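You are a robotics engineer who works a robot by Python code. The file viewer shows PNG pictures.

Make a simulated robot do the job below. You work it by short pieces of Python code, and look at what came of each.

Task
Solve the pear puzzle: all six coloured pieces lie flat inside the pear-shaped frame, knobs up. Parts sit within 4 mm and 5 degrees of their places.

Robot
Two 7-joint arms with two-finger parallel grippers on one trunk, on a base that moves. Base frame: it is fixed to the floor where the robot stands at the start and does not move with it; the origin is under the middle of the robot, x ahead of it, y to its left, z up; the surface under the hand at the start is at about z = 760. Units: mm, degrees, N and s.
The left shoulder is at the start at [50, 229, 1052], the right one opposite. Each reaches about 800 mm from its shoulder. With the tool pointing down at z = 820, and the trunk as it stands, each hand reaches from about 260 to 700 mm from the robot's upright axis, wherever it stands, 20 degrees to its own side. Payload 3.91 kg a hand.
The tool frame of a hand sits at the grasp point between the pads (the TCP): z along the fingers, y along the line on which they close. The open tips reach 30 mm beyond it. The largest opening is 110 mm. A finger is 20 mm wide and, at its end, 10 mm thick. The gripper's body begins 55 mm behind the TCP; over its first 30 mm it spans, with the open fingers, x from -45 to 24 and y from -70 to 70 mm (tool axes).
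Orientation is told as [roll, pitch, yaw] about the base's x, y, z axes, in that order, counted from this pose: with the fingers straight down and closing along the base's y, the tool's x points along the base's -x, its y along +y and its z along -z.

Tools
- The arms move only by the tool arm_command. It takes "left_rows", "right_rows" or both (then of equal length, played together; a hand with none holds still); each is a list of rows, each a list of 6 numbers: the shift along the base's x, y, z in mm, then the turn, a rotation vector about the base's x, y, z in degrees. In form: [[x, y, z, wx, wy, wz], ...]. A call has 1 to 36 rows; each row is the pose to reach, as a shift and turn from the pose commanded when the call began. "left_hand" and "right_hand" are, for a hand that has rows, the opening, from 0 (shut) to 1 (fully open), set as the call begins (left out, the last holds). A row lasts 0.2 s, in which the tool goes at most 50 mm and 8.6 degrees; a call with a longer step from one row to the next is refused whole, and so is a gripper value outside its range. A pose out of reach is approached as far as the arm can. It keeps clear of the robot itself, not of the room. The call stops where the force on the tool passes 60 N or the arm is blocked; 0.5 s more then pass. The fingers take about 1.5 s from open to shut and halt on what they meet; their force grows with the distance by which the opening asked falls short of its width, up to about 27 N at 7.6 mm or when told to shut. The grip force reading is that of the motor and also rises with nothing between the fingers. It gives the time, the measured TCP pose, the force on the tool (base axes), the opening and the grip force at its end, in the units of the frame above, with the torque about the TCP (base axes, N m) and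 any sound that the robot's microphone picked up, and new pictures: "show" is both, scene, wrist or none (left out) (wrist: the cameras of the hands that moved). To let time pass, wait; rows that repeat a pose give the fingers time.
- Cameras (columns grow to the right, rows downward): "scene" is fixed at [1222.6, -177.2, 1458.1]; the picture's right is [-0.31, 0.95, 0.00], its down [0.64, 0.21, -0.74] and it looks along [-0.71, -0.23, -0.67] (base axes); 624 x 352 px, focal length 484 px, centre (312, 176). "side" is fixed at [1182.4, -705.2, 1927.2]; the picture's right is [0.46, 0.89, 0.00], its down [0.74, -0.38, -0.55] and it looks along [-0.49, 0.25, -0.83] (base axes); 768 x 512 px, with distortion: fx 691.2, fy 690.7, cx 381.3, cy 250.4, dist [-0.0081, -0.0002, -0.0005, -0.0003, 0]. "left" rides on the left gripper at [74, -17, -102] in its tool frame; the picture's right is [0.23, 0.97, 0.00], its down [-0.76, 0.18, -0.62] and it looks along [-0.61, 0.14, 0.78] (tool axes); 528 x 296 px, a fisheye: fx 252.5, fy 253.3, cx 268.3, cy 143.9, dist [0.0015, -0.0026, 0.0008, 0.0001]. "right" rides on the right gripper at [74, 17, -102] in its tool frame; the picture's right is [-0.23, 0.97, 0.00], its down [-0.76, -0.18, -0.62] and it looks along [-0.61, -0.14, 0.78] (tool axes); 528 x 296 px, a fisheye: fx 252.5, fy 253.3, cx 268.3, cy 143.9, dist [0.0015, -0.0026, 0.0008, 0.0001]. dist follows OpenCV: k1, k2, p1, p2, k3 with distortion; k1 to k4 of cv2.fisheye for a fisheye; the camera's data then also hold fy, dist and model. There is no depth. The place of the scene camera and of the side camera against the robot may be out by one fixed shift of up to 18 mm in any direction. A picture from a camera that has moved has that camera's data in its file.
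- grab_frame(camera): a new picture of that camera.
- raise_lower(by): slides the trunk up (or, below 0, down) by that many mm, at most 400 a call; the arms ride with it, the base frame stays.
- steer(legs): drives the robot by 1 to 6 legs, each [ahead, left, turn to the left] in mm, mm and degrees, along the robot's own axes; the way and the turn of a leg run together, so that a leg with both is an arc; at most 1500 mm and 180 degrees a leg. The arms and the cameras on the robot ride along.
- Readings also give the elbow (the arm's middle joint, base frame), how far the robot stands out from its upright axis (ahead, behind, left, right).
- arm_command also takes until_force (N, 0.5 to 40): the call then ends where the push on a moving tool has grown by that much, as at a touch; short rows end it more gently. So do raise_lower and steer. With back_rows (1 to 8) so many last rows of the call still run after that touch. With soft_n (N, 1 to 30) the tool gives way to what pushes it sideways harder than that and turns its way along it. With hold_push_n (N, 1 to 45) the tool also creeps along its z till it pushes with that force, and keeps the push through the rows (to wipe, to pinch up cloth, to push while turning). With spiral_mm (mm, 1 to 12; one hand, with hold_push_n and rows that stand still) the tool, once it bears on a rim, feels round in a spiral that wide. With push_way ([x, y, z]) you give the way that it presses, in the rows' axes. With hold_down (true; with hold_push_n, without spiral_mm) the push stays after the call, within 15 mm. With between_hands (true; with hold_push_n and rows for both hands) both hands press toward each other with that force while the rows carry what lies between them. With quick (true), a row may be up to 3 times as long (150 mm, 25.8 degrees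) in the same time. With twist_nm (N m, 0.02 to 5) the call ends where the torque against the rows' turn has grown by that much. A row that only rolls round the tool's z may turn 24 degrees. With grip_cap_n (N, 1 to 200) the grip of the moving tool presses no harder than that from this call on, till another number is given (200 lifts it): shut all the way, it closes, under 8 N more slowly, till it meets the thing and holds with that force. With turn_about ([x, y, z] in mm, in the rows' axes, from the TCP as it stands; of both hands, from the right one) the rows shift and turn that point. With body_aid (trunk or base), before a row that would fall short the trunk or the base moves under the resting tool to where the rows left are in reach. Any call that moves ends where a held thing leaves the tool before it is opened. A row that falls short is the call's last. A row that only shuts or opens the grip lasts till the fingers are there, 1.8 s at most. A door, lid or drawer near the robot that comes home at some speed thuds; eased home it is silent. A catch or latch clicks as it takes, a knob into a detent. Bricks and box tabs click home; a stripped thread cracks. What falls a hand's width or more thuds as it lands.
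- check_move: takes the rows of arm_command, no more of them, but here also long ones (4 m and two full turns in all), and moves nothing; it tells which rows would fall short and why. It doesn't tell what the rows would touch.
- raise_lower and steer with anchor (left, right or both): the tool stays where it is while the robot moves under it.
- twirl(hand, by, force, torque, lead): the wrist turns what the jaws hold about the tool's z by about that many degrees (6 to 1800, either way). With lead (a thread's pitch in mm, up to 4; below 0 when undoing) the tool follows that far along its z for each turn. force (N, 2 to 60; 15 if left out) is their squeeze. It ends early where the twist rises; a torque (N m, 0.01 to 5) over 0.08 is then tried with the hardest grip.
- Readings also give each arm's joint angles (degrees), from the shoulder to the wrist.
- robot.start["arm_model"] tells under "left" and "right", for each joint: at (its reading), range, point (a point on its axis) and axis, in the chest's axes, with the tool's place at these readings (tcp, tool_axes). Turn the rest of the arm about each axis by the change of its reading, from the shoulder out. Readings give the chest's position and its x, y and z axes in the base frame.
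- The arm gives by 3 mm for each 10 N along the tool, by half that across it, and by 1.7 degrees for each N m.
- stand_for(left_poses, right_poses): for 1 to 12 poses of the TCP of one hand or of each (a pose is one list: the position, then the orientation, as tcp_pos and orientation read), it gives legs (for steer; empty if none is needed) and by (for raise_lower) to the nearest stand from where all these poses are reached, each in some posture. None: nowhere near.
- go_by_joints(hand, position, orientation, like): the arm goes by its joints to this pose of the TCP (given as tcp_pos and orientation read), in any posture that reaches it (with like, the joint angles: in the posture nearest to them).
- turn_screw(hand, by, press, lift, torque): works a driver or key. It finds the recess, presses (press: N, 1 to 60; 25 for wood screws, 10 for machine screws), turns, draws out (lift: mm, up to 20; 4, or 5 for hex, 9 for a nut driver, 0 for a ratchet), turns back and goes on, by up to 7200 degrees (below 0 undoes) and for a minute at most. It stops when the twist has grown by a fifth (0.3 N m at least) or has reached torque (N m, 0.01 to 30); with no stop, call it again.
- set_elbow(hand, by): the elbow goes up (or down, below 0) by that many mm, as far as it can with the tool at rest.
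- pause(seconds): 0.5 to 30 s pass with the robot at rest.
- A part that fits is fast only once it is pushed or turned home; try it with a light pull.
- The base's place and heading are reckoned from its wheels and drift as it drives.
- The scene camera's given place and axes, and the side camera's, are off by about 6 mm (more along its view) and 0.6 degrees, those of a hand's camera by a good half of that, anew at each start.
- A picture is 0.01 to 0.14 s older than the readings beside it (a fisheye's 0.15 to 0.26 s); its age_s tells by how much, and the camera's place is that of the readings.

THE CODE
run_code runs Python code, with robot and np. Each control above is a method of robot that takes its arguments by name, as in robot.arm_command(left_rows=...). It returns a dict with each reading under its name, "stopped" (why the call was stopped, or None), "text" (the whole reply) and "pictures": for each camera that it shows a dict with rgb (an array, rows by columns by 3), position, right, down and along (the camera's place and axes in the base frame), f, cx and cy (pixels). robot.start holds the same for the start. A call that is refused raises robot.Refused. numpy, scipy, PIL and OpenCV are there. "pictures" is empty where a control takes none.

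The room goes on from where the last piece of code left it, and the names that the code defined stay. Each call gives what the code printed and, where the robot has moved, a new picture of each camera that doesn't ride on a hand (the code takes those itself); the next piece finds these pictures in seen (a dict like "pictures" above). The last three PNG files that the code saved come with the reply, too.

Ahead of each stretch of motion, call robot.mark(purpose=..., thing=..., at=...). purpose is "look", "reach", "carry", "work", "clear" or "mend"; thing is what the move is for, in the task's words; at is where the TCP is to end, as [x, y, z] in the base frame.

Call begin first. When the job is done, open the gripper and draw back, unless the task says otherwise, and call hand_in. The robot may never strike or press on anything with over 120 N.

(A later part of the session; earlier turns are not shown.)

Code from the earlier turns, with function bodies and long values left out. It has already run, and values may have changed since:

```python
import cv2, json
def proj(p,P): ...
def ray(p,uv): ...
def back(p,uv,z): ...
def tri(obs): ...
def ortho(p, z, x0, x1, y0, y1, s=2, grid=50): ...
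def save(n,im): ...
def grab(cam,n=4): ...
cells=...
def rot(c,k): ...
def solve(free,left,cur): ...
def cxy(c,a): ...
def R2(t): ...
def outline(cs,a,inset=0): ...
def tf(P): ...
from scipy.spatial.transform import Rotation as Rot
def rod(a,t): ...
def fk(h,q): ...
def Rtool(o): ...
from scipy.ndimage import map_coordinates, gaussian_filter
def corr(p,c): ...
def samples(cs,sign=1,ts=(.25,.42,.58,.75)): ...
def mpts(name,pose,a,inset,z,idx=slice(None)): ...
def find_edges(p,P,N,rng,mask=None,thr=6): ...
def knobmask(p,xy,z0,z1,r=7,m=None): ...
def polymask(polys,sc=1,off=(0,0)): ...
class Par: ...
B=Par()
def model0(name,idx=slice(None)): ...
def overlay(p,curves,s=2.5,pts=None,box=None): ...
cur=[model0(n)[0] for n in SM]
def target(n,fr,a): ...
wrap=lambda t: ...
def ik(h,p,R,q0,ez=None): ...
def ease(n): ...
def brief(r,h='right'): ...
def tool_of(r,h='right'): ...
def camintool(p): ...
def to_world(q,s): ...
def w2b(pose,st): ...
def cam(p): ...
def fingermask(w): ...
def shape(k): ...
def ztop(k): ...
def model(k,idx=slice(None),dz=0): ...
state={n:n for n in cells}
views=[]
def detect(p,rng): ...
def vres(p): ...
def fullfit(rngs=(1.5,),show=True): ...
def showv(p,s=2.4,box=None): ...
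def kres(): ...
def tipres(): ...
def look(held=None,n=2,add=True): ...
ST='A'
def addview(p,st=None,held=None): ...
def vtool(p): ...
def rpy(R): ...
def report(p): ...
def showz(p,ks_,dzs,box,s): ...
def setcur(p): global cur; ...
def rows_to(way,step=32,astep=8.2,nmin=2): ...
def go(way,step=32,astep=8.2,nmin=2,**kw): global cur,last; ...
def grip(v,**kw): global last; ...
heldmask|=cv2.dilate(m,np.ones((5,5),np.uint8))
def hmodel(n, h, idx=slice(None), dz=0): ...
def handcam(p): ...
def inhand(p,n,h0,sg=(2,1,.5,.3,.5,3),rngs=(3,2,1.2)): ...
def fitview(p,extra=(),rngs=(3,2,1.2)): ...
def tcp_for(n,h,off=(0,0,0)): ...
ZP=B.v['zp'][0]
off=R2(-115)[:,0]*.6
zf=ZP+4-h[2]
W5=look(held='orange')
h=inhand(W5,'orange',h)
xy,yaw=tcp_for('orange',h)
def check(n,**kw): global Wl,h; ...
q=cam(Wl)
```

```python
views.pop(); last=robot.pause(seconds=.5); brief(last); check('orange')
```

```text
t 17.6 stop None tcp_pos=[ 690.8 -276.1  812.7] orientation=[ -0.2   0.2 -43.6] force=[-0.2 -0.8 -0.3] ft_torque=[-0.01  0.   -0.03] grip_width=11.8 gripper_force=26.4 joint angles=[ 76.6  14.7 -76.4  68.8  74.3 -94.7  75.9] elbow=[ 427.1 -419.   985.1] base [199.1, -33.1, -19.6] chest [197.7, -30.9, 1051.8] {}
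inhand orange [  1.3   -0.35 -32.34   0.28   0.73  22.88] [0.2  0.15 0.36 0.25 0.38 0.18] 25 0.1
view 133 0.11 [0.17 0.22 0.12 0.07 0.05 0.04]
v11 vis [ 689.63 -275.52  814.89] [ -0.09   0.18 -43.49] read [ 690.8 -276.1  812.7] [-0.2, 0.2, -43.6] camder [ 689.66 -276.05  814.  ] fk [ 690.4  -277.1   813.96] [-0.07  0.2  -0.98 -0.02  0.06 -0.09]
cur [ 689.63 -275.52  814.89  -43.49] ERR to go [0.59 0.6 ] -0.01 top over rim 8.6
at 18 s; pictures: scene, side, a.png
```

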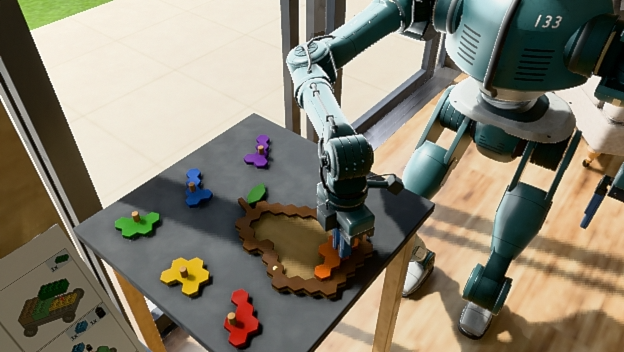

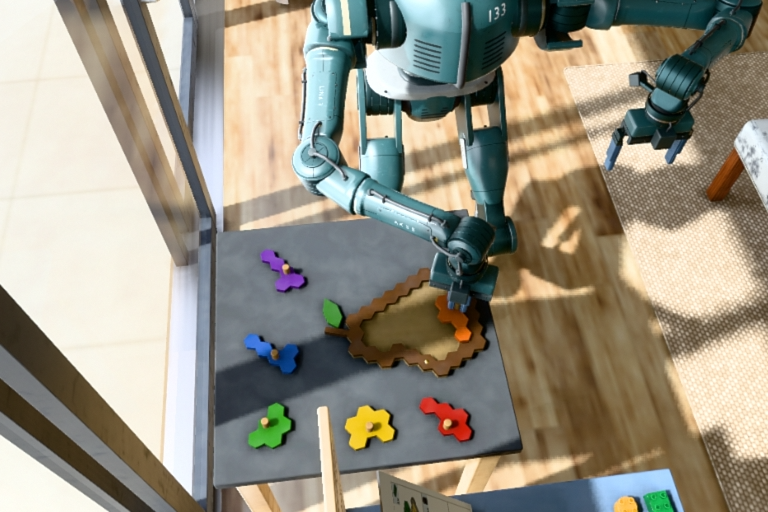

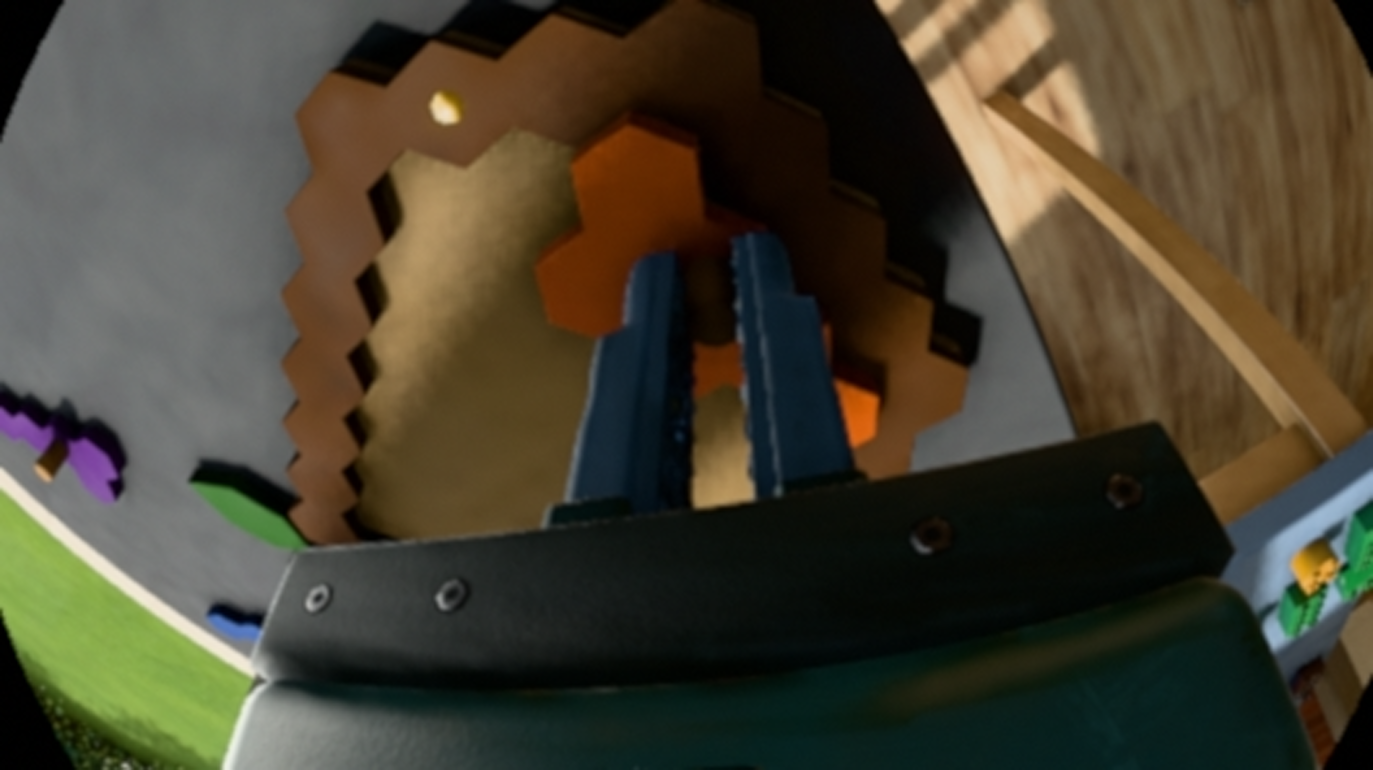

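```python
views[:]=[p for p in views if p.get('id')!='v10']
def rows(rs,**kw):
    global last,cur
    last=robot.arm_command(right_rows=[[float(a),float(b),float(c),0,0,float(d)] for a,b,c,d in rs],**kw); brief(last); cur=cur+np.array(rs[-1]); return last
xy,yaw=tcp_for('orange',h); e=xy-cur[:2]
rows([(*e,0,0),(*e,-.7,0),(*e,-2,0),(*e,-4,0),(*e,-6.3,0),(*e,-8,0),(*e,-8.8,0)],until_force=5)
check('orange')
```

```text
t 19.3 stop None tcp_pos=[ 690.7 -276.6  807.5] orientation=[ -0.1  -0.1 -43.6] force=[-1.1 -1.9  2.1] ft_torque=[-0.15 -0.13  0.02] grip_width=11.8 gripper_force=27.2 joint angles=[ 76.   14.4 -76.7  68.5  73.6 -93.9  75.8] elbow=[ 425.1 -418.8  981.3] base [199.1, -33.1, -19.6] chest [197.5, -31.0, 1051.9] {}
inhand orange [  1.28  -0.37 -32.35   0.27   0.66  22.75] [0.19 0.15 0.36 0.24 0.38 0.18] 26 0.08
view 125 0.12 [0.16 0.21 0.12 0.07 0.05 0.04]
v11 vis [ 690.41 -275.12  808.35] [ -0.14  -0.13 -43.52] read [ 690.7 -276.6  807.5] [-0.1, -0.1, -43.6] camder [ 691.07 -275.99  808.36] fk [ 691.33 -275.71  807.25] [-0.12 -0.94 -0.68  0.1   0.05 -0.02]
cur [ 690.41 -275.12  808.35  -43.52] ERR to go [-0.16  0.21] 0.15 top over rim 2.05
at 19 s; pictures: scene, side, a.png
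```

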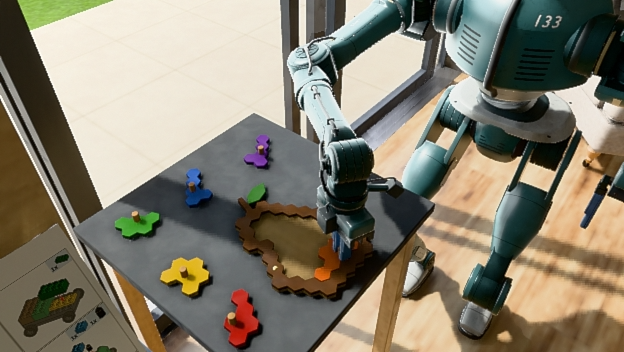

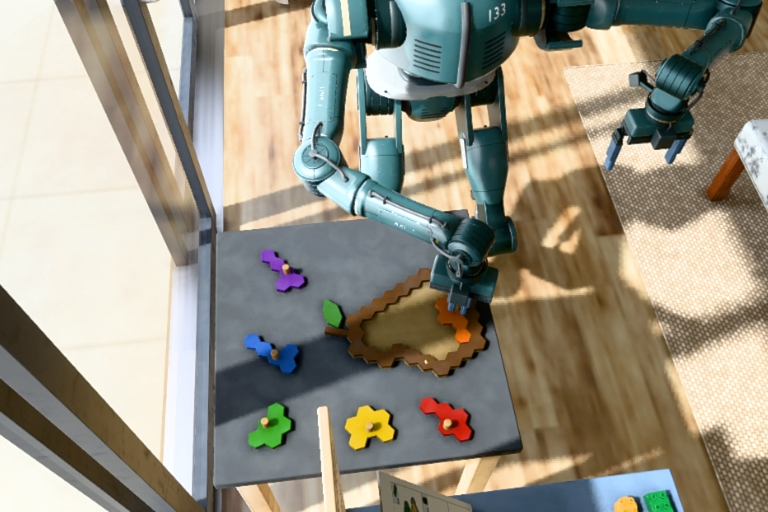

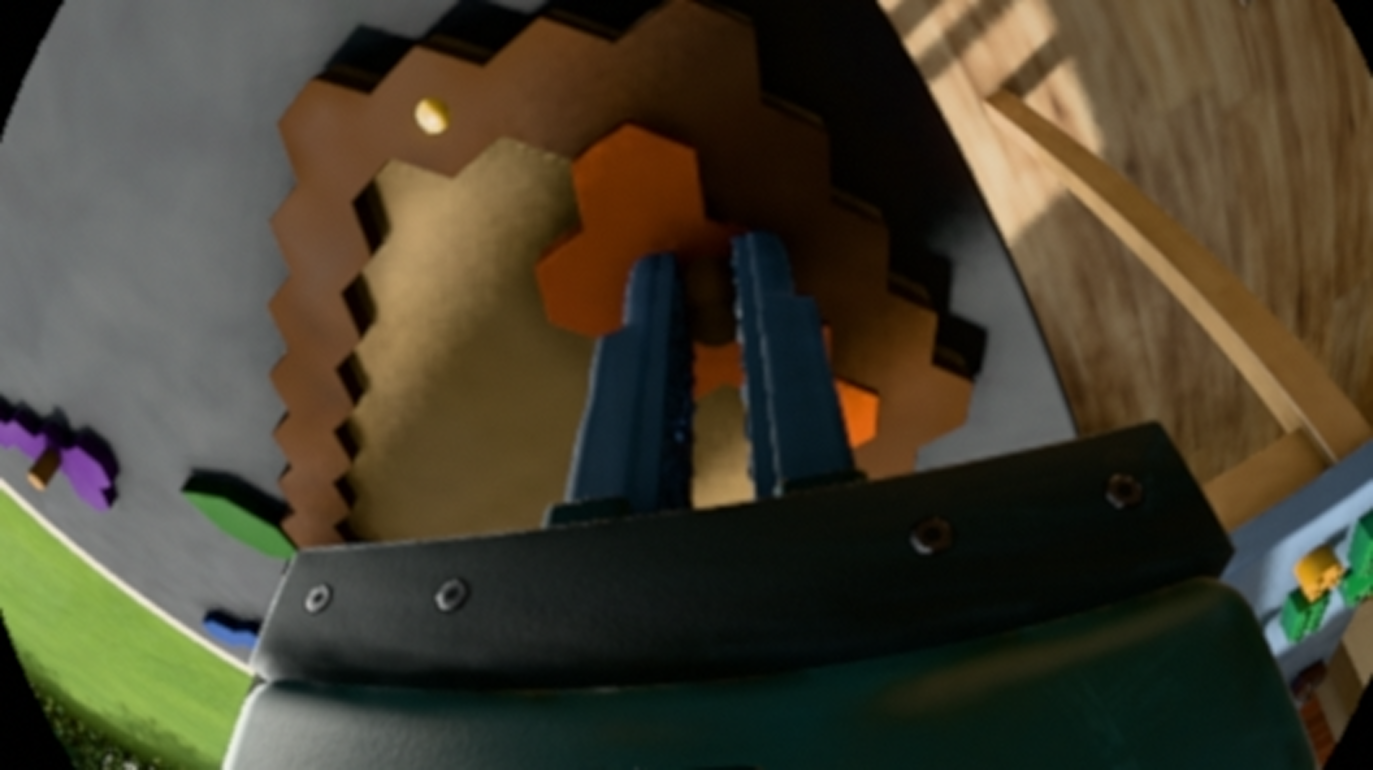

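```python
nv=[20]
def addview(p,st=None,held=None):
    p['st']=st; p['objs']=[k for n,k in state.items() if n!=held]+['fin','fout']
    if p['cam']=='right':
        nv[0]+=1; p['id']='v%d'%nv[0]; B.add(p['id'],np.zeros(6),[1,1,1,.12,.12,.12]); p['mask']=fingermask(p['r']['right_grip_width'])
    views.append(p)
del views[-2]
print([p.get('id') for p in views])
def release(n):
    global Wl
    robot.mark(purpose='clear',thing=n+' piece',at=[float(cur[0]),float(cur[1]),float(ZP+70)])
    grip(.27); state[n]=n+'_in'; B.add(n+'_in',target(n,B.v['frame'],28),[1.5,1.5,1.5])
    Wl=look(); fitview(Wl,[k for k in state.values() if k.endswith('_in')],rngs=(2,1.2)); setcur(Wl); devs()
    save('a.png',cv2.resize((255*(Wl['rgb']/255.)**.75).astype(np.uint8),None,fx=2.6,fy=2.6,interpolation=cv2.INTER_CUBIC))
def devs():
    for n,k in state.items():
        if k.endswith('_in'): print(n,'dev',B.v[k]-target(n,B.v['frame'],B.v['a'][0]),B.sd.get(k))
release('orange')
```

```text
[None, None, None, 'v3', 'v4', 'v5', 'v6', 'v7', 'v8', 'v9', 'v11']
t 20.3 stop None tcp_pos=[ 690.7 -276.4  807.3] orientation=[ -0.2  -0.2 -43.6] force=[-0.5 -0.6 -0.2] ft_torque=[-0.02 -0.03  0.  ] grip_width=29.8 gripper_force=0.1 joint angles=[ 76.   14.5 -76.8  68.7  73.5 -93.9  75.9] elbow=[ 428.4 -420.1  981.8] base [199.1, -33.1, -19.6] chest [197.7, -30.9, 1051.8] {}
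view 138 0.09 [0.17 0.21 0.12 0.07 0.05 0.04]
v21 vis [ 690.34 -274.83  807.88] [ -0.17  -0.26 -43.5 ] read [ 690.7 -276.4  807.3] [-0.2, -0.2, -43.6] camder [ 690.98 -275.95  808.12] fk [ 691.04 -276.03  806.79] [-0.13 -1.27 -0.62  0.07  0.08 -0.  ]
orange dev [-0.17 -0.7  -0.49] [0.35 0.29 0.47]
at 20 s; pictures: scene, side, a.png
```

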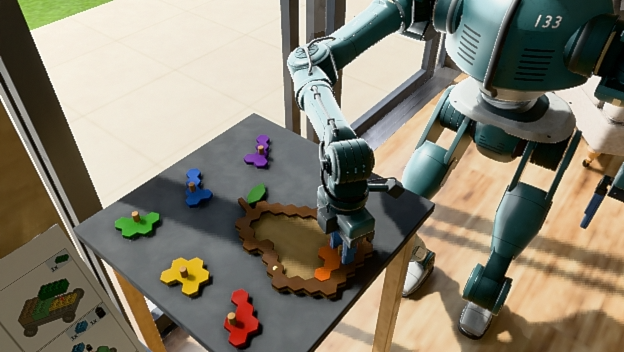

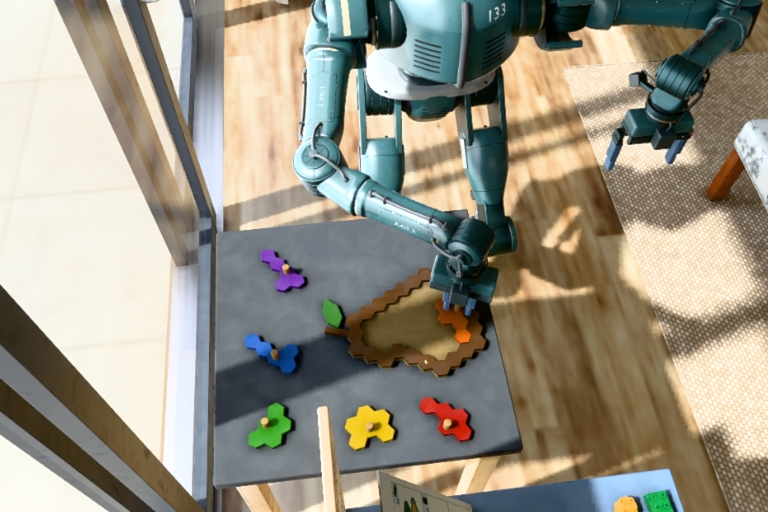

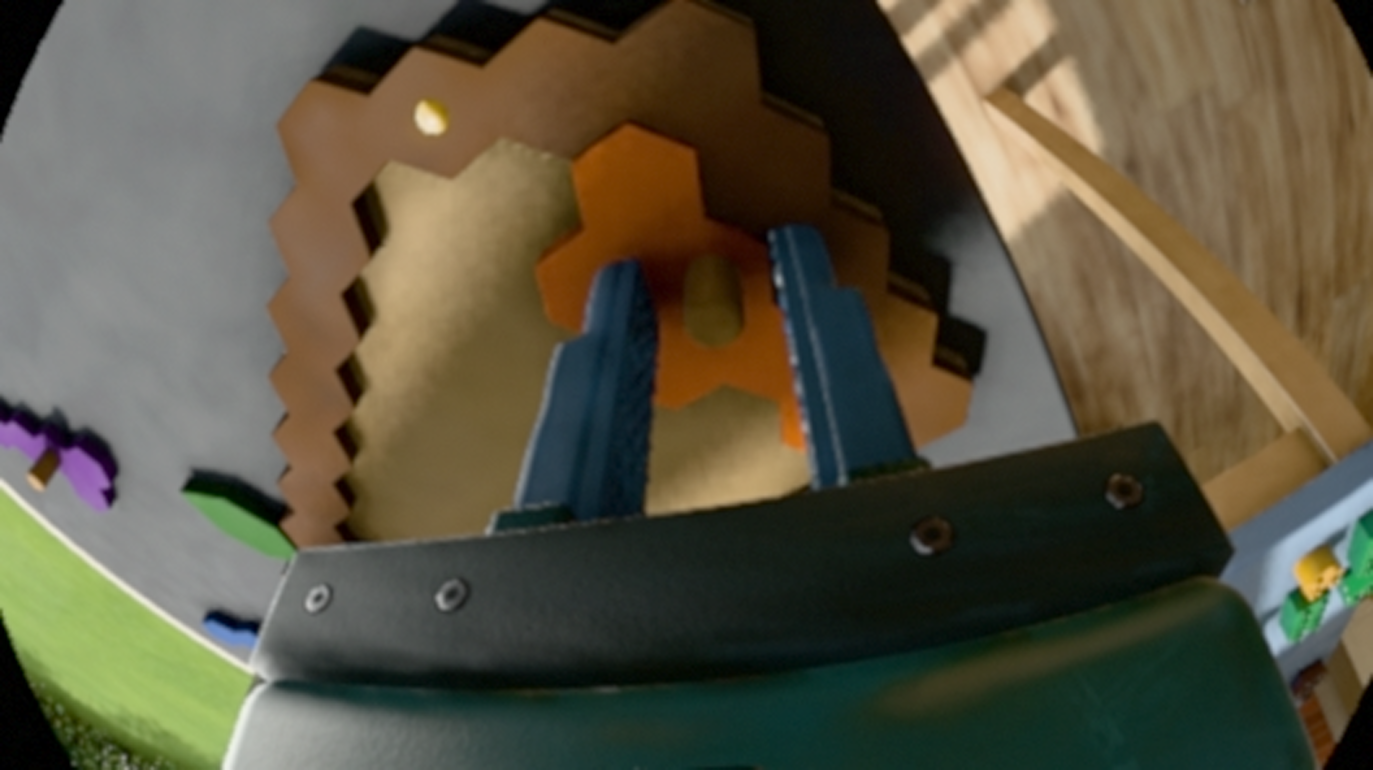

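```python
def go(way,step=32,astep=8.2,nmin=2,tail=(),**kw):
    global last,cur
    end=np.array(way[-1],float); way=[np.array(w,float) for w in way]
    if tail: way[-1][2]+=tail[0]
    rs=rows_to(way,step,astep,nmin); b=list(rs[-1])
    for t in tail[1:]: rs.append([b[0],b[1],b[2]-tail[0]+t,0,0,b[5]])
    last=robot.arm_command(right_rows=rs,**kw); brief(last); cur=end; return last
TAIL=(4,1.5,.4,0)
def reach(n,yaw,via=()):
    global Wl
    k=w2b(B.v[n],ST); robot.mark(purpose='reach',thing=n+' piece',at=[float(k[0]),float(k[1]),float(ZP+32.5)])
    go([(cur[0],cur[1],ZP+78,cur[3]),*via,(k[0],k[1],ZP+78,yaw),(k[0],k[1],ZP+56,yaw)],tail=(3,.8,0))
    Wl=look(); fitview(Wl); print(setcur(Wl),k)
    save('a.png',showv(Wl))
reach('purple',-55)
sd1=grab('side',2); sc1=grab('scene',2)
```

```text
t 23.9 stop None tcp_pos=[ 467.2 -526.1  822.7] orientation=[  0.   -0.1 -55. ] force=[ 0.6 -1.2 -0.4] ft_torque=[ 0.01 -0.02 -0.03] grip_width=29.8 gripper_force=0.1 joint angles=[ 67.1  72.3 -69.8 105.8  83.  -90.2  67.5] elbow=[ 172.3 -571.3 1014.5] base [199.1, -33.1, -19.6] chest [198.2, -30.7, 1051.0] {}
view 99 0.21 [0.32 0.26 0.3  0.08 0.07 0.03]
v22 vis [ 465.56 -524.63  823.56] [ -0.01   0.04 -54.99] read [ 467.2 -526.1  822.7] [0.0, -0.1, -55.0] camder [ 467.72 -525.81  823.63] fk [ 466.94 -525.91  822.33] [-1.51 -1.24 -1.12 -0.    0.02  0.02]
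[ 465.56 -524.63  823.56  -54.99] [ 465.8  -525.98   19.29]
at 24 s; pictures: scene, side, a.png
```

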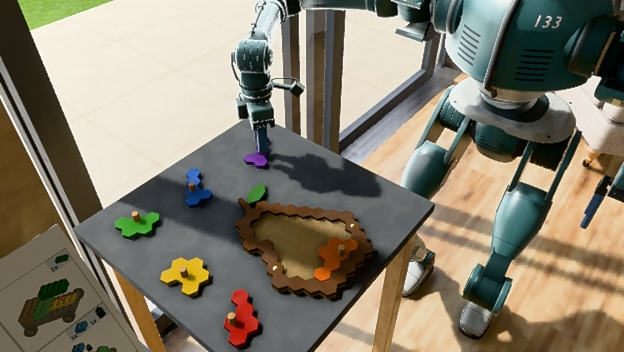

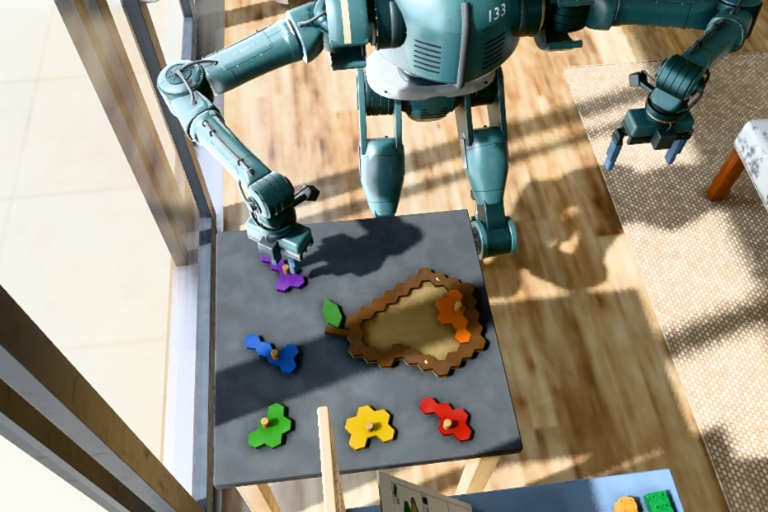

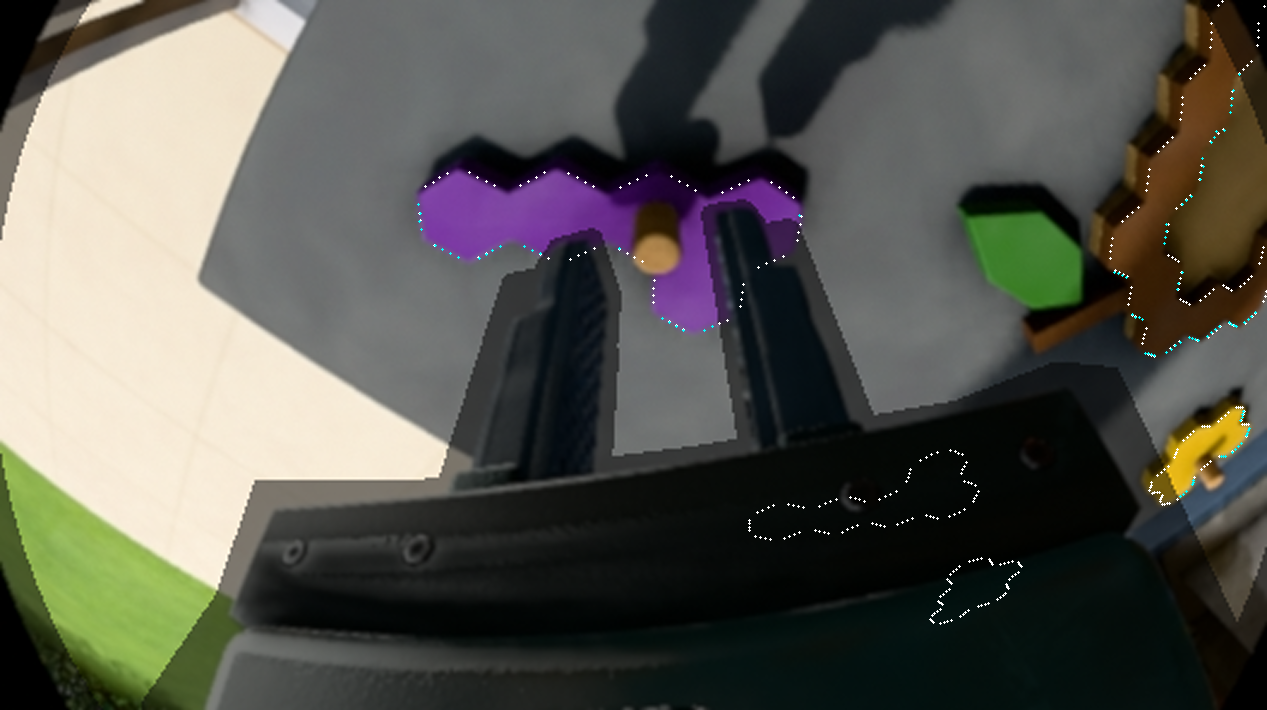

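```python
for p in(sd1,sc1): addview(p); p['objs']=['orange_in']
B.sg['dzi'][:]=1.5; B.sg['dzf'][:]=.5
fullfit(); devs(); ZP=B.v['zp'][0]; print(setcur(Wl),w2b(B.v['purple'],ST))
```

```text
[('side', 417, 0.1), ('scene', 401, 0.11), ('left', 228, 0.08), ('v3', 129, 0.15), ('v4', 237, 0.09), ('v5', 218, 0.15), ('v6', 135, 0.17), ('v7', 73, 0.2), ('v8', 142, 0.11), ('v9', 135, 0.1), ('v11', 127, 0.11), ('v21', 141, 0.1), ('v22', 101, 0.2), ('side', 20, 0.13), ('scene', 36, 0.09)] tips [ 0.64  0.46 -0.01 -0.39]
orange [ 486.12 -293.35   53.76] [0.77 0.75 0.17]
purple [ 468.56 -529.23   19.18] [0.88 0.79 0.18]
blue [ 624.82 -618.24   27.67] [1.02 0.92 0.24]
green [ 733.31 -681.27    2.36] [1.15 1.05 0.39]
yellow [ 820.63 -528.74   48.45] [1.   1.1  0.31]
red [ 877.66 -409.82   41.05] [0.95 1.17 0.32]
frame [ 598.05 -295.25   39.33] [0.79 0.81 0.12]
a [27.99] [0.03]
ins [0.41] [0.06]
fins [-0.02] [0.07]
zp [770.31] [1.22]
dzf [3.9] [0.12]
right [-2.31 -1.4   0.52 -0.17 -0.37 -0.13] [0.44 0.64 1.12 0.05 0.08 0.09]
hk [17.99] [0.27]
dzi [5.57] [0.29]
fouts [-0.11] [0.08]
A [ 2.5  -2.91 -0.08] [0.84 0.91 0.1 ]
tw [56.44 29.95] [0.64 0.67]
orange_in [ 693.66 -279.48  339.28] [0.82 0.9  0.22]
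orange dev [-0.06  0.06 -0.04] [0.82 0.9  0.22]
[ 466.34 -525.32  823.57  -55.03] [ 466.24 -526.58   19.26]
at 24 s; pictures: none, as the robot has not moved
```

```python
def pick(n):
    global h,Wl
    k=w2b(B.v[n],ST)
    r=go([(k[0],k[1],ZP+33,cur[3])],nmin=4,until_force=8)
    assert not r['stopped']
    r=grip(0); assert 10<r['right_grip_width']<13
    Wl=look(held=n,add=False); h=inhand(Wl,n,[0,0,-32.5,0,0,wrap(k[2]-cur[3])],sg=(2,1,1.5,.3,.3,3),rngs=(4,3,2,1.2))
    save('b.png',overlay(handcam(Wl),[hmodel(n,h)[0]],5,Wl['hobs'],(140,10,420,200)))
def carry(n,dyaw,off=(0,0,0),via=None):
    xy,yaw=tcp_for(n,h,off); yaw=cur[3]+dyaw+wrap(yaw-cur[3]-dyaw); print('to',xy,yaw)
    robot.mark(purpose='carry',thing=n+' piece',at=[float(xy[0]),float(xy[1]),float(ZP+5.7-h[2])])
    go([(cur[0],cur[1],ZP+78,cur[3]),*(via or []),(*xy,ZP+78,yaw),(*xy,ZP+17-h[2],yaw)],tail=(5,2.2,.8,.2,0))
    check(n,sg=(1,.5,.4,.3,.6,2))
pick('purple'); carry('purple',140)
```

```text
t 25.1 stop None tcp_pos=[ 467.7 -526.5  802.8] orientation=[  0.1  -0.1 -55. ] force=[-0.3 -0.3  0.2] ft_torque=[0.01 0.03 0.01] grip_width=29.8 gripper_force=0.0 joint angles=[ 64.8  72.  -70.6 105.   81.5 -87.4  67.2] elbow=[ 169.3 -569.6 1009.4] base [199.1, -33.1, -19.6] chest [198.1, -30.8, 1051.0] {}
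t 25.9 stop None tcp_pos=[ 467.1 -525.6  803.5] orientation=[  0.1  -0.1 -55. ] force=[-0.3 -0.3 -0.1] ft_torque=[-0.01 -0.02  0.03] grip_width=11.7 gripper_force=26.8 joint angles=[ 64.8  72.  -70.6 105.3  81.5 -87.4  67.4] elbow=[ 169.3 -569.6 1009.4] base [199.1, -33.1, -19.6] chest [198.1, -30.8, 1051.0] {}
inhand purple [  1.41  -0.6  -34.12  -0.08   0.12  74.27] [0.21 0.14 0.29 0.25 0.26 0.22] 43 0.2
to [ 647.08 -313.46] 85.14116305436806
t 31.6 stop None tcp_pos=[ 647.6 -315.   821.1] orientation=[ 0.   0.1 85.3] force=[-0.2  0.1 -0.8] ft_torque=[0.   0.01 0.03] grip_width=11.7 gripper_force=26.9 joint angles=[ 77.5  26.3 -78.6  82.6  78.1 -94.3 -50.1] elbow=[ 388.3 -468.9  994.2] base [199.1, -33.1, -19.6] chest [198.1, -30.8, 1051.2] {}
inhand purple [  0.95  -0.43 -34.02  -0.01  -0.17  74.32] [0.18 0.16 0.25 0.27 0.41 0.22] 38 0.28
view 143 0.17 [0.24 0.26 0.15 0.07 0.06 0.04]
v23 vis [ 646.54 -314.26  822.22] [ 0.02  0.08 85.22] read [ 647.6 -315.   821.1] [0.0, 0.1, 85.3] camder [ 646.79 -314.62  822.97] fk [ 647.88 -315.34  820.83] [ 0.4  -0.29  0.74  0.08 -0.1   0.  ]
cur [ 646.54 -314.26  822.22   85.22] ERR to go [0.75 1.24] -0.14 top over rim 13.9
at 32 s; pictures: scene, side, b.png, a.png
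```

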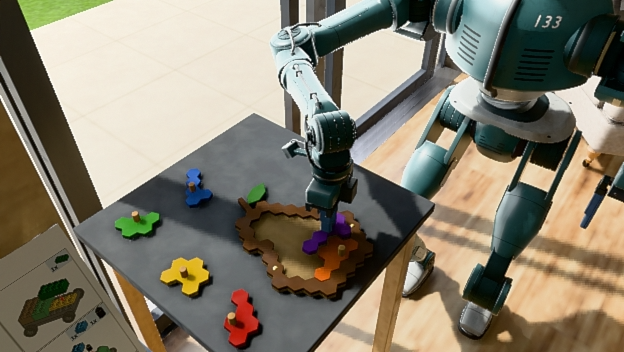

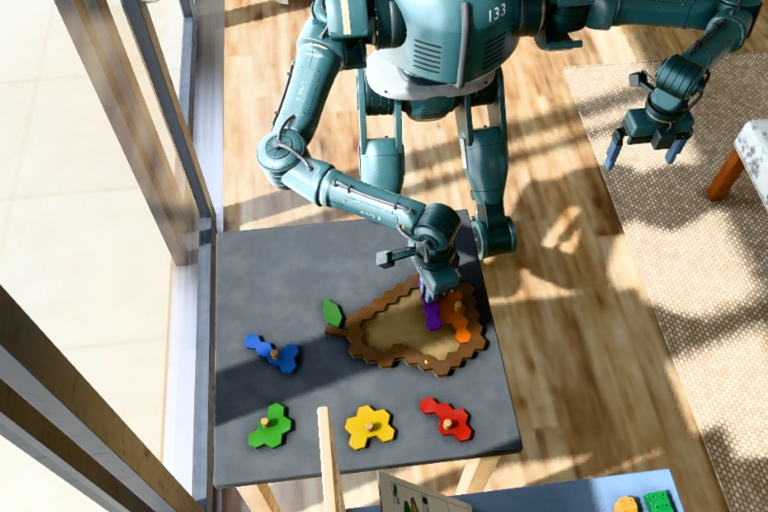

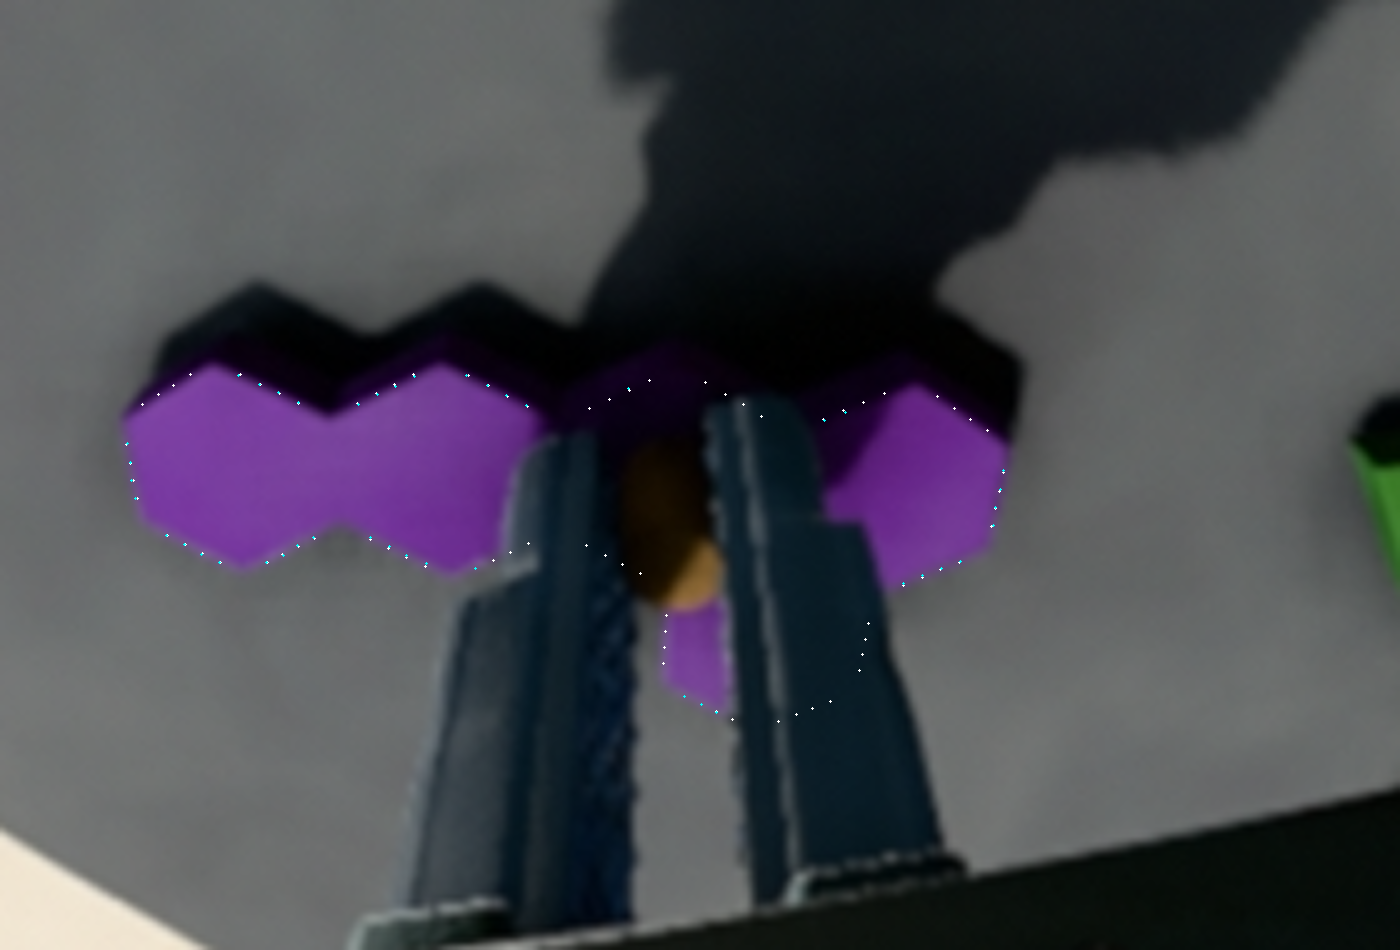

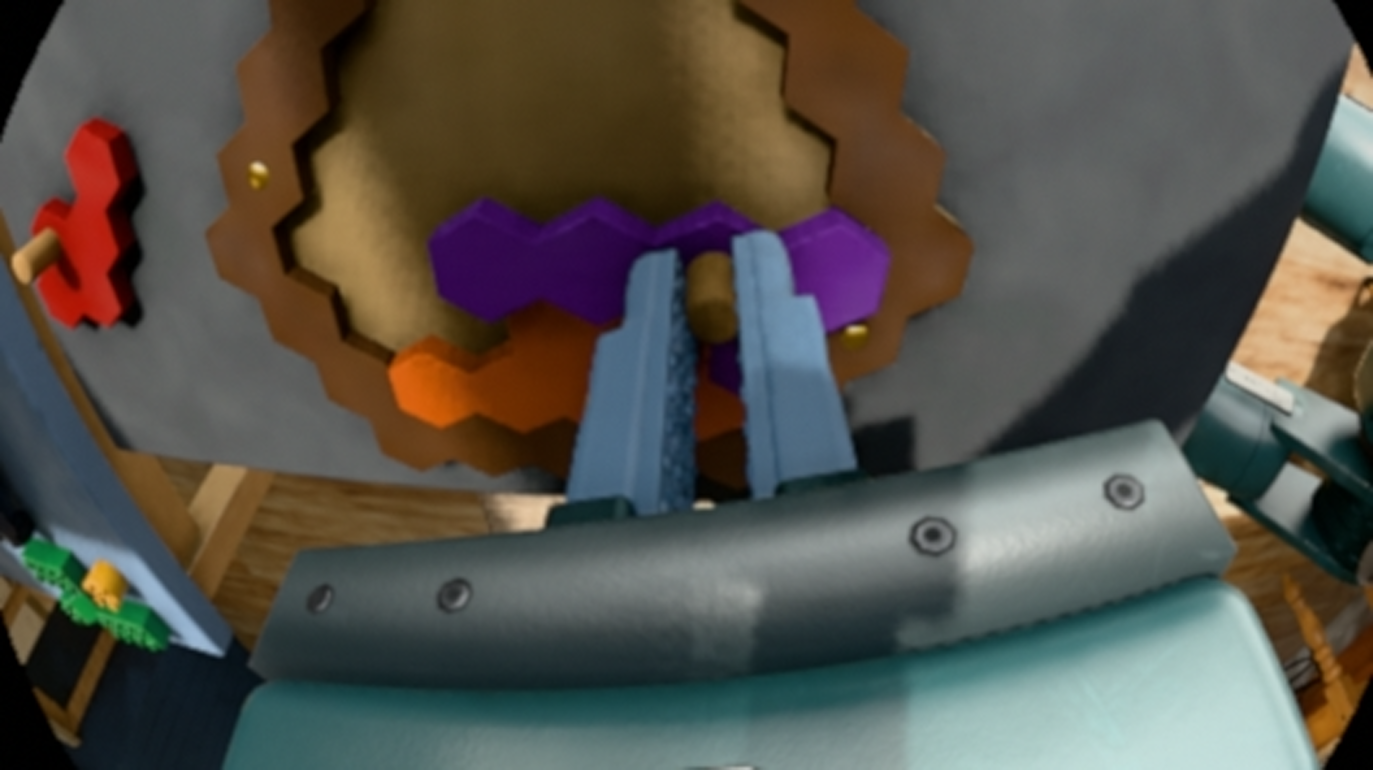

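```python
GAM=1.0
def find_edges(p,P,N,rng,mask=None,thr=6):
    F=((p['rgb']/255.)**GAM).astype(np.float32)
    uv=proj(p,P); T=np.cross([0,0,1],N); t=proj(p,P+T*.5)-uv; t/=np.linalg.norm(t,axis=1,keepdims=True); n=np.c_[t[:,1],-t[:,0]]
    n*=np.sign(((proj(p,P+N*.5)-uv)*n).sum(1))[:,None]
    s=np.arange(-rng-1.5,rng+1.51,.25); prof=0
    for o in(-.8,0,.8):
        G=(uv[:,None]+n[:,None]*s[None,:,None]+t[:,None]*o).astype(np.float32)
        prof=prof+cv2.remap(F,G[...,0],G[...,1],cv2.INTER_LANCZOS4)/3
    g=gaussian_filter(prof,(0,2,0),order=(0,1,0))*4
    g=g*(255/GAM)*(np.maximum(prof.mean(1,keepdims=True),.06**GAM))**(1/GAM-1)
    y=g@np.array([.3,.59,.11]); g=np.sqrt(.5*(g**2).sum(2)+1.5*y**2)
    pk=(g[:,1:-1]>=g[:,:-2])&(g[:,1:-1]>=g[:,2:])&(np.abs(s[1:-1])<=rng)
    sc_=g[:,1:-1]*pk*np.exp(-.5*(s[1:-1]/rng)**2); i=sc_.argmax(1)+1; r=np.arange(len(i))
    den=g[r,i-1]-2*g[r,i]+g[r,i+1]; off=s[i]+.25*np.clip(.5*(g[r,i-1]-g[r,i+1])/np.minimum(den,-1e-6),-1,1)
    H,W=p['rgb'].shape[:2]
    ok=(sc_.max(1)>thr)&(uv[:,0]>4)&(uv[:,0]<W-5)&(uv[:,1]>4)&(uv[:,1]<H-5)
    if mask is not None: ok&=mask[np.clip(uv[:,1].astype(int),0,H-1),np.clip(uv[:,0].astype(int),0,W-1)]==0
    return uv+n*off[:,None],n,ok
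views[:]=[p for p in views if p.get('id') not in('v7','v8')]
for GAM in(1,1.6,2.8,2.2):
    fullfit(show=False); r=np.concatenate([vres(p) for p in views if p['cam']=='right'])
    print(GAM,len(r),np.mean(np.minimum(abs(r),.6)).round(4),[(k,B.v[k]) for k in('ins','fins','fouts','dzi','dzf','zp','right')])
    hh=inhand(Wl,'purple',h,sg=(1,.5,1,.3,.6,2)); setcur(Wl); xy,yaw=tcp_for('purple',hh); print(xy-cur[:2],yaw-cur[3]); devs()
save('a.png',showv(Wl,2.8))
```

```text
1 1349 0.1855 [('ins', array([0.42])), ('fins', array([-0.02])), ('fouts', array([-0.06])), ('dzi', array([5.62])), ('dzf', array([3.97])), ('zp', array([770.13])), ('right', array([-2.2 , -1.46,  0.79, -0.17, -0.39, -0.11]))]
inhand purple [  1.05  -0.38 -34.22   0.05  -0.23  74.28] [0.21 0.16 0.32 0.27 0.42 0.22] 37 0.29
[0.72 1.21] -0.12869056339866347
orange dev [ 0.   -0.    0.01] [0.81 0.9  0.22]
1.6 1341 0.1612 [('ins', array([0.62])), ('fins', array([0.06])), ('fouts', array([0.1])), ('dzi', array([5.74])), ('dzf', array([4.13])), ('zp', array([770.17])), ('right', array([-2.26, -1.57,  0.76, -0.19, -0.37, -0.11]))]
inhand purple [  0.79  -0.55 -33.99   0.08  -0.41  74.32] [0.2  0.15 0.3  0.27 0.4  0.22] 41 0.22
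[0.38 1.38] -0.20362516014427
orange dev [-0.05  0.03  0.13] [0.81 0.9  0.22]
2.8 1319 0.1978 [('ins', array([0.88])), ('fins', array([0.2])), ('fouts', array([0.2])), ('dzi', array([5.92])), ('dzf', array([4.35])), ('zp', array([770.2])), ('right', array([-2.29, -1.7 ,  0.69, -0.21, -0.35, -0.13]))]
inhand purple [  0.41  -0.55 -33.68   0.07  -0.46  74.14] [0.19 0.14 0.28 0.27 0.43 0.23] 41 0.28
[0.22 1.7 ] -0.09182072365041449
orange dev [-0.07  0.1   0.23] [0.81 0.9  0.22]
2.2 1323 0.17 [('ins', array([0.77])), ('fins', array([0.12])), ('fouts', array([0.18])), ('dzi', array([5.81])), ('dzf', array([4.23])), ('zp', array([770.18])), ('right', array([-2.27, -1.67,  0.79, -0.2 , -0.36, -0.12]))]
inhand purple [  0.58  -0.6  -33.77   0.08  -0.45  74.3 ] [0.2  0.14 0.29 0.27 0.4  0.23] 43 0.31
[0.24 1.59] -0.2139578504626627
orange dev [-0.08  0.06  0.2 ] [0.81 0.9  0.22]
at 32 s; pictures: a.png
```

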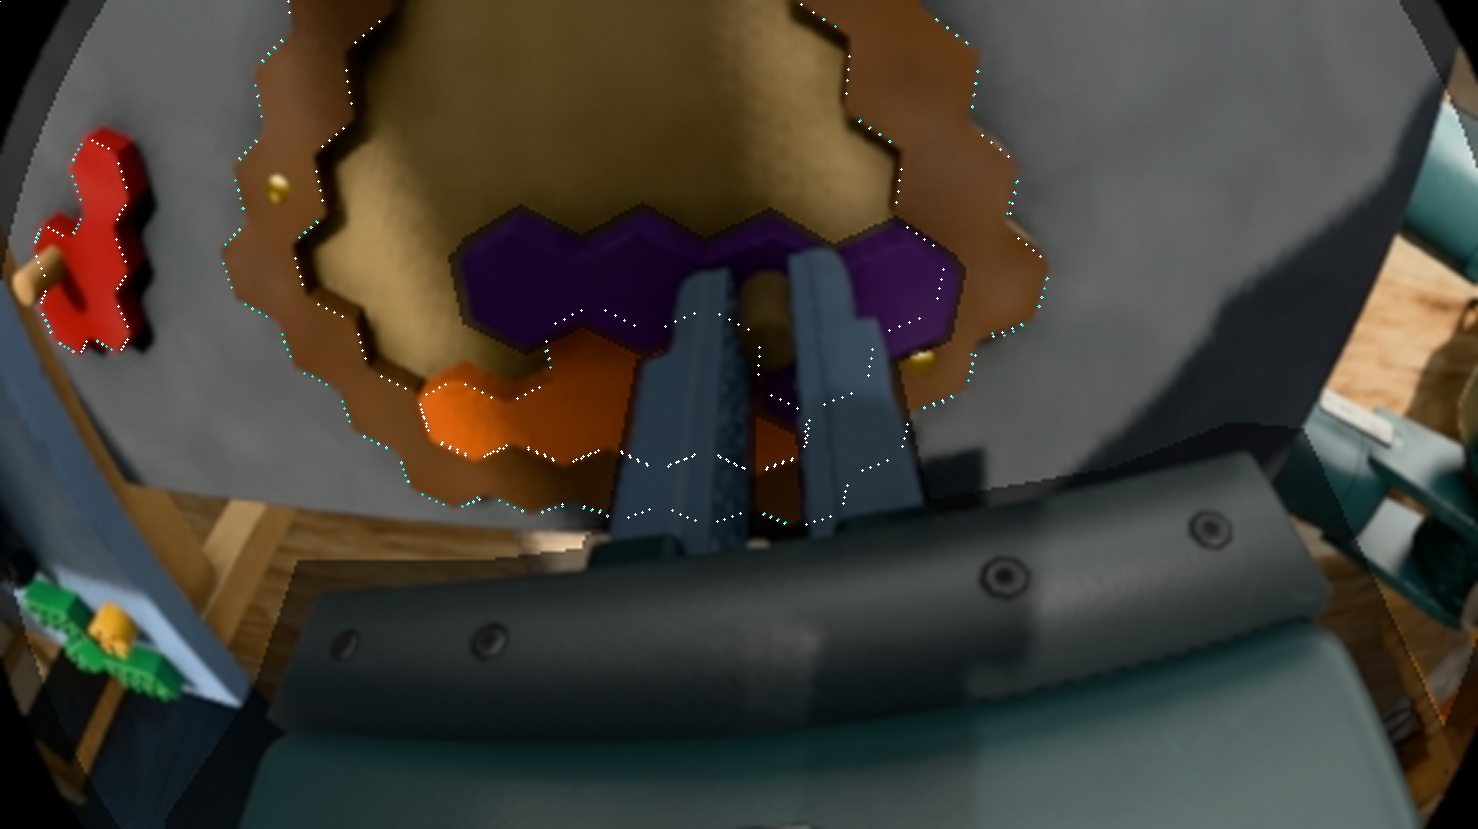

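```python
GAM=1.75; fullfit(show=False); ZP=B.v['zp'][0]
def inhand(p,n,h0,sg=(2,1,.5,.3,.5,3),rngs=(3,2,1.2,1.2)):
    c=handcam(p); H=Par(); H.add('h',h0,sg)
    for rng in rngs:
        O=[]
        for dz in(0,-8):
            P,N=hmodel(n,H.v['h'],dz=dz); e,nn,ok=find_edges(c,P,N,rng,heldmask,6)
            wall=((proj(c,P-[0,0,8])-proj(c,P))*nn).sum(1); ok&=((wall<.3)&(dz==0))|((wall>3.5)&(rng<2)); i=np.where(ok)[0]
            if len(i): O.append((dz,i,e[i],nn[i]))
        r=H.solve(['h'],lambda:np.concatenate([((proj(c,hmodel(n,H.v['h'],i,dz)[0])-e)*nn).sum(1) for dz,i,e,nn in O]))
    print('inhand',n,H.v['h'],H.sd['h'],len(r),np.median(abs(r)).round(2)); p['hobs']=np.concatenate([o[2] for o in O]); p['h']=H.v['h']
    m=heldmask.copy(); V=outline(cells[n],28,-1.2); h=H.v['h']; R=Rot.from_euler('zyx',[h[5],h[4],h[3]],degrees=True).as_matrix()
    for dz in(0,-2,-4,-6,-8): cv2.fillPoly(m,[np.int32(np.round(proj(c,np.c_[V,np.full(len(V),dz)]@R.T+h[:3])))],1)
    p['mask']=m
    return H.v['h']
h=inhand(Wl,'purple',h,sg=(1,.5,1,.3,.6,2)); setcur(Wl)
def insert(n,off=(0,0),fin=(0,0)):
    xy,yaw=tcp_for(n,h); e=xy-cur[:2]; a=yaw-cur[3]; D=cur[2]+h[2]-ZP-B.v['dzi'][0]; e1=e+np.array(off); e2=e+np.array(fin); print('corr',e,a,'depth',D)
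    assert np.linalg.norm(e)<4 and abs(a)<3 and 8<D<15
    g=D-8
    rs=[(*e1,-g*.15,a),(*e1,-g*.4,a),(*e1,-g*.7,a),(*e1,-g,a),(*e1,-g-1.5,a),(*e1,-g-3.5,a),(*e2,-g-5.7,a),(*e2,-g-7.3,a),(*e2,-g-8,a)]
    r=rows(rs,until_force=6); check(n,sg=(1,.5,.4,.3,.6,2)); return r
r=insert('purple',R2(-100)[:,0]*.35)
```

```text
inhand purple [  0.51  -0.23 -33.8   -0.15  -0.54  74.22] [0.17 0.13 0.28 0.26 0.42 0.2 ] 56 0.24
corr [0.71 1.68] -0.11539600293497188 depth 12.267025676395235
t 33.7 stop None tcp_pos=[ 648.  -313.1  809.5] orientation=[ 0.   0.1 85.3] force=[ 0.8 -0.3  0.2] ft_torque=[ 0.   -0.01 -0.04] grip_width=11.7 gripper_force=27.0 joint angles=[ 76.4  25.9 -79.1  82.1  77.2 -93.1 -50.2] elbow=[ 394.1 -469.5  987.4] base [199.1, -33.1, -19.6] chest [198.1, -30.8, 1051.2] {}
inhand purple [  1.1   -0.48 -33.88  -0.11  -0.51  75.42] [0.17 0.15 0.25 0.26 0.46 0.2 ] 43 0.24
view 137 0.13 [0.21 0.23 0.14 0.07 0.06 0.04]
v24 vis [ 647.74 -312.64  810.48] [-0.02  0.15 85.1 ] read [ 648.  -313.1  809.5] [0.0, 0.1, 85.3] camder [ 648.49 -312.42  808.67] fk [ 648.68 -313.19  808.75] [ 0.96  0.87 -1.7   0.04 -0.07  0.01]
cur [ 647.74 -312.64  810.48   85.1 ] ERR to go [-0.24 -0.8 ] -1.22 top over rim 2.41
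at 34 s; pictures: scene, side, a.png
```

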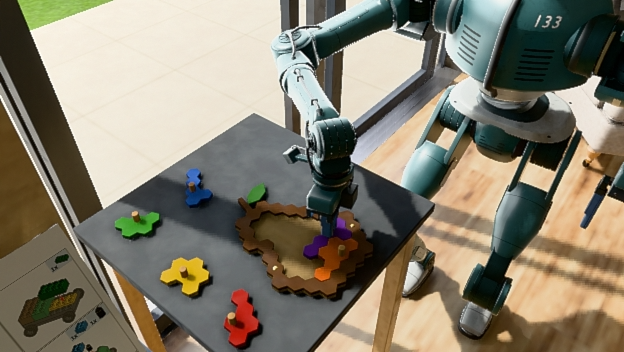

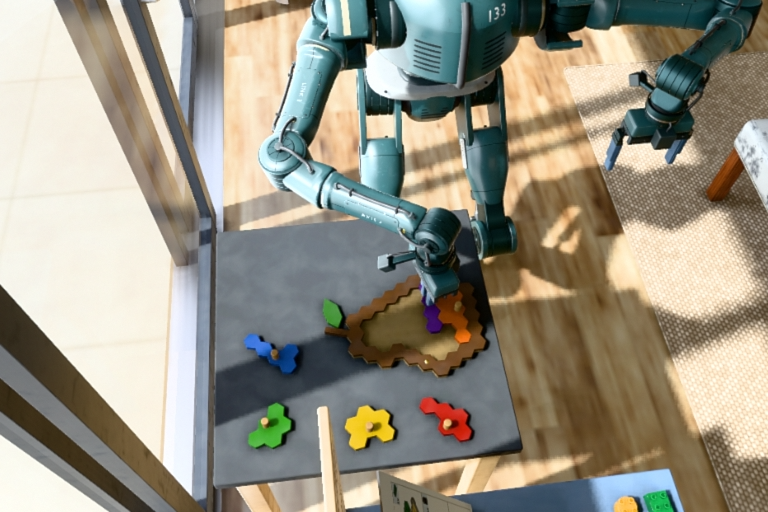

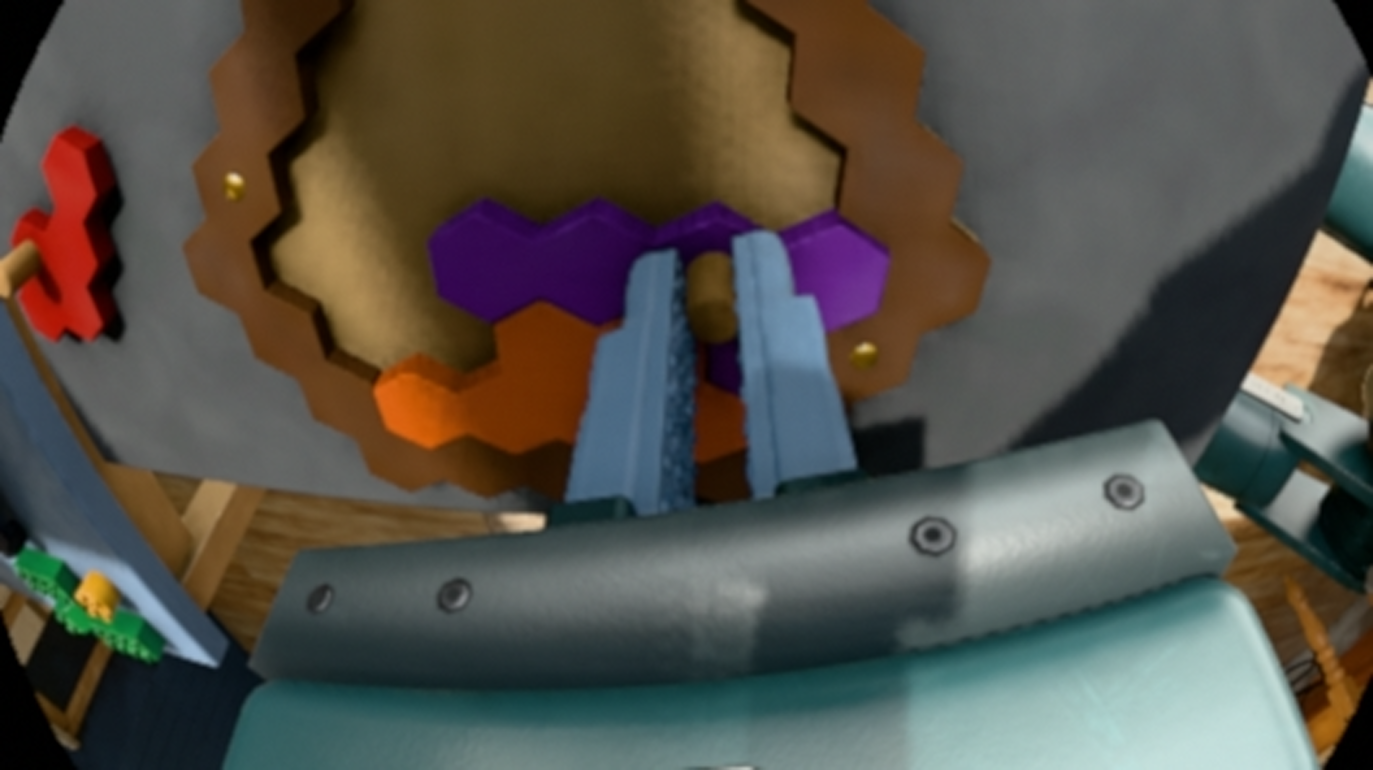

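```python
def bright(p,g=.6): q=dict(p); q['rgb']=(255*(p['rgb']/255.)**g).astype(np.uint8); return q
save('a.png',np.vstack([overlay(bright(handcam(p)),[hmodel('purple',p['h'])[0]],7,p['hobs'],(150,65,355,160)) for p in views[-2:]]))
```

```text
at 34 s; pictures: a.png
```

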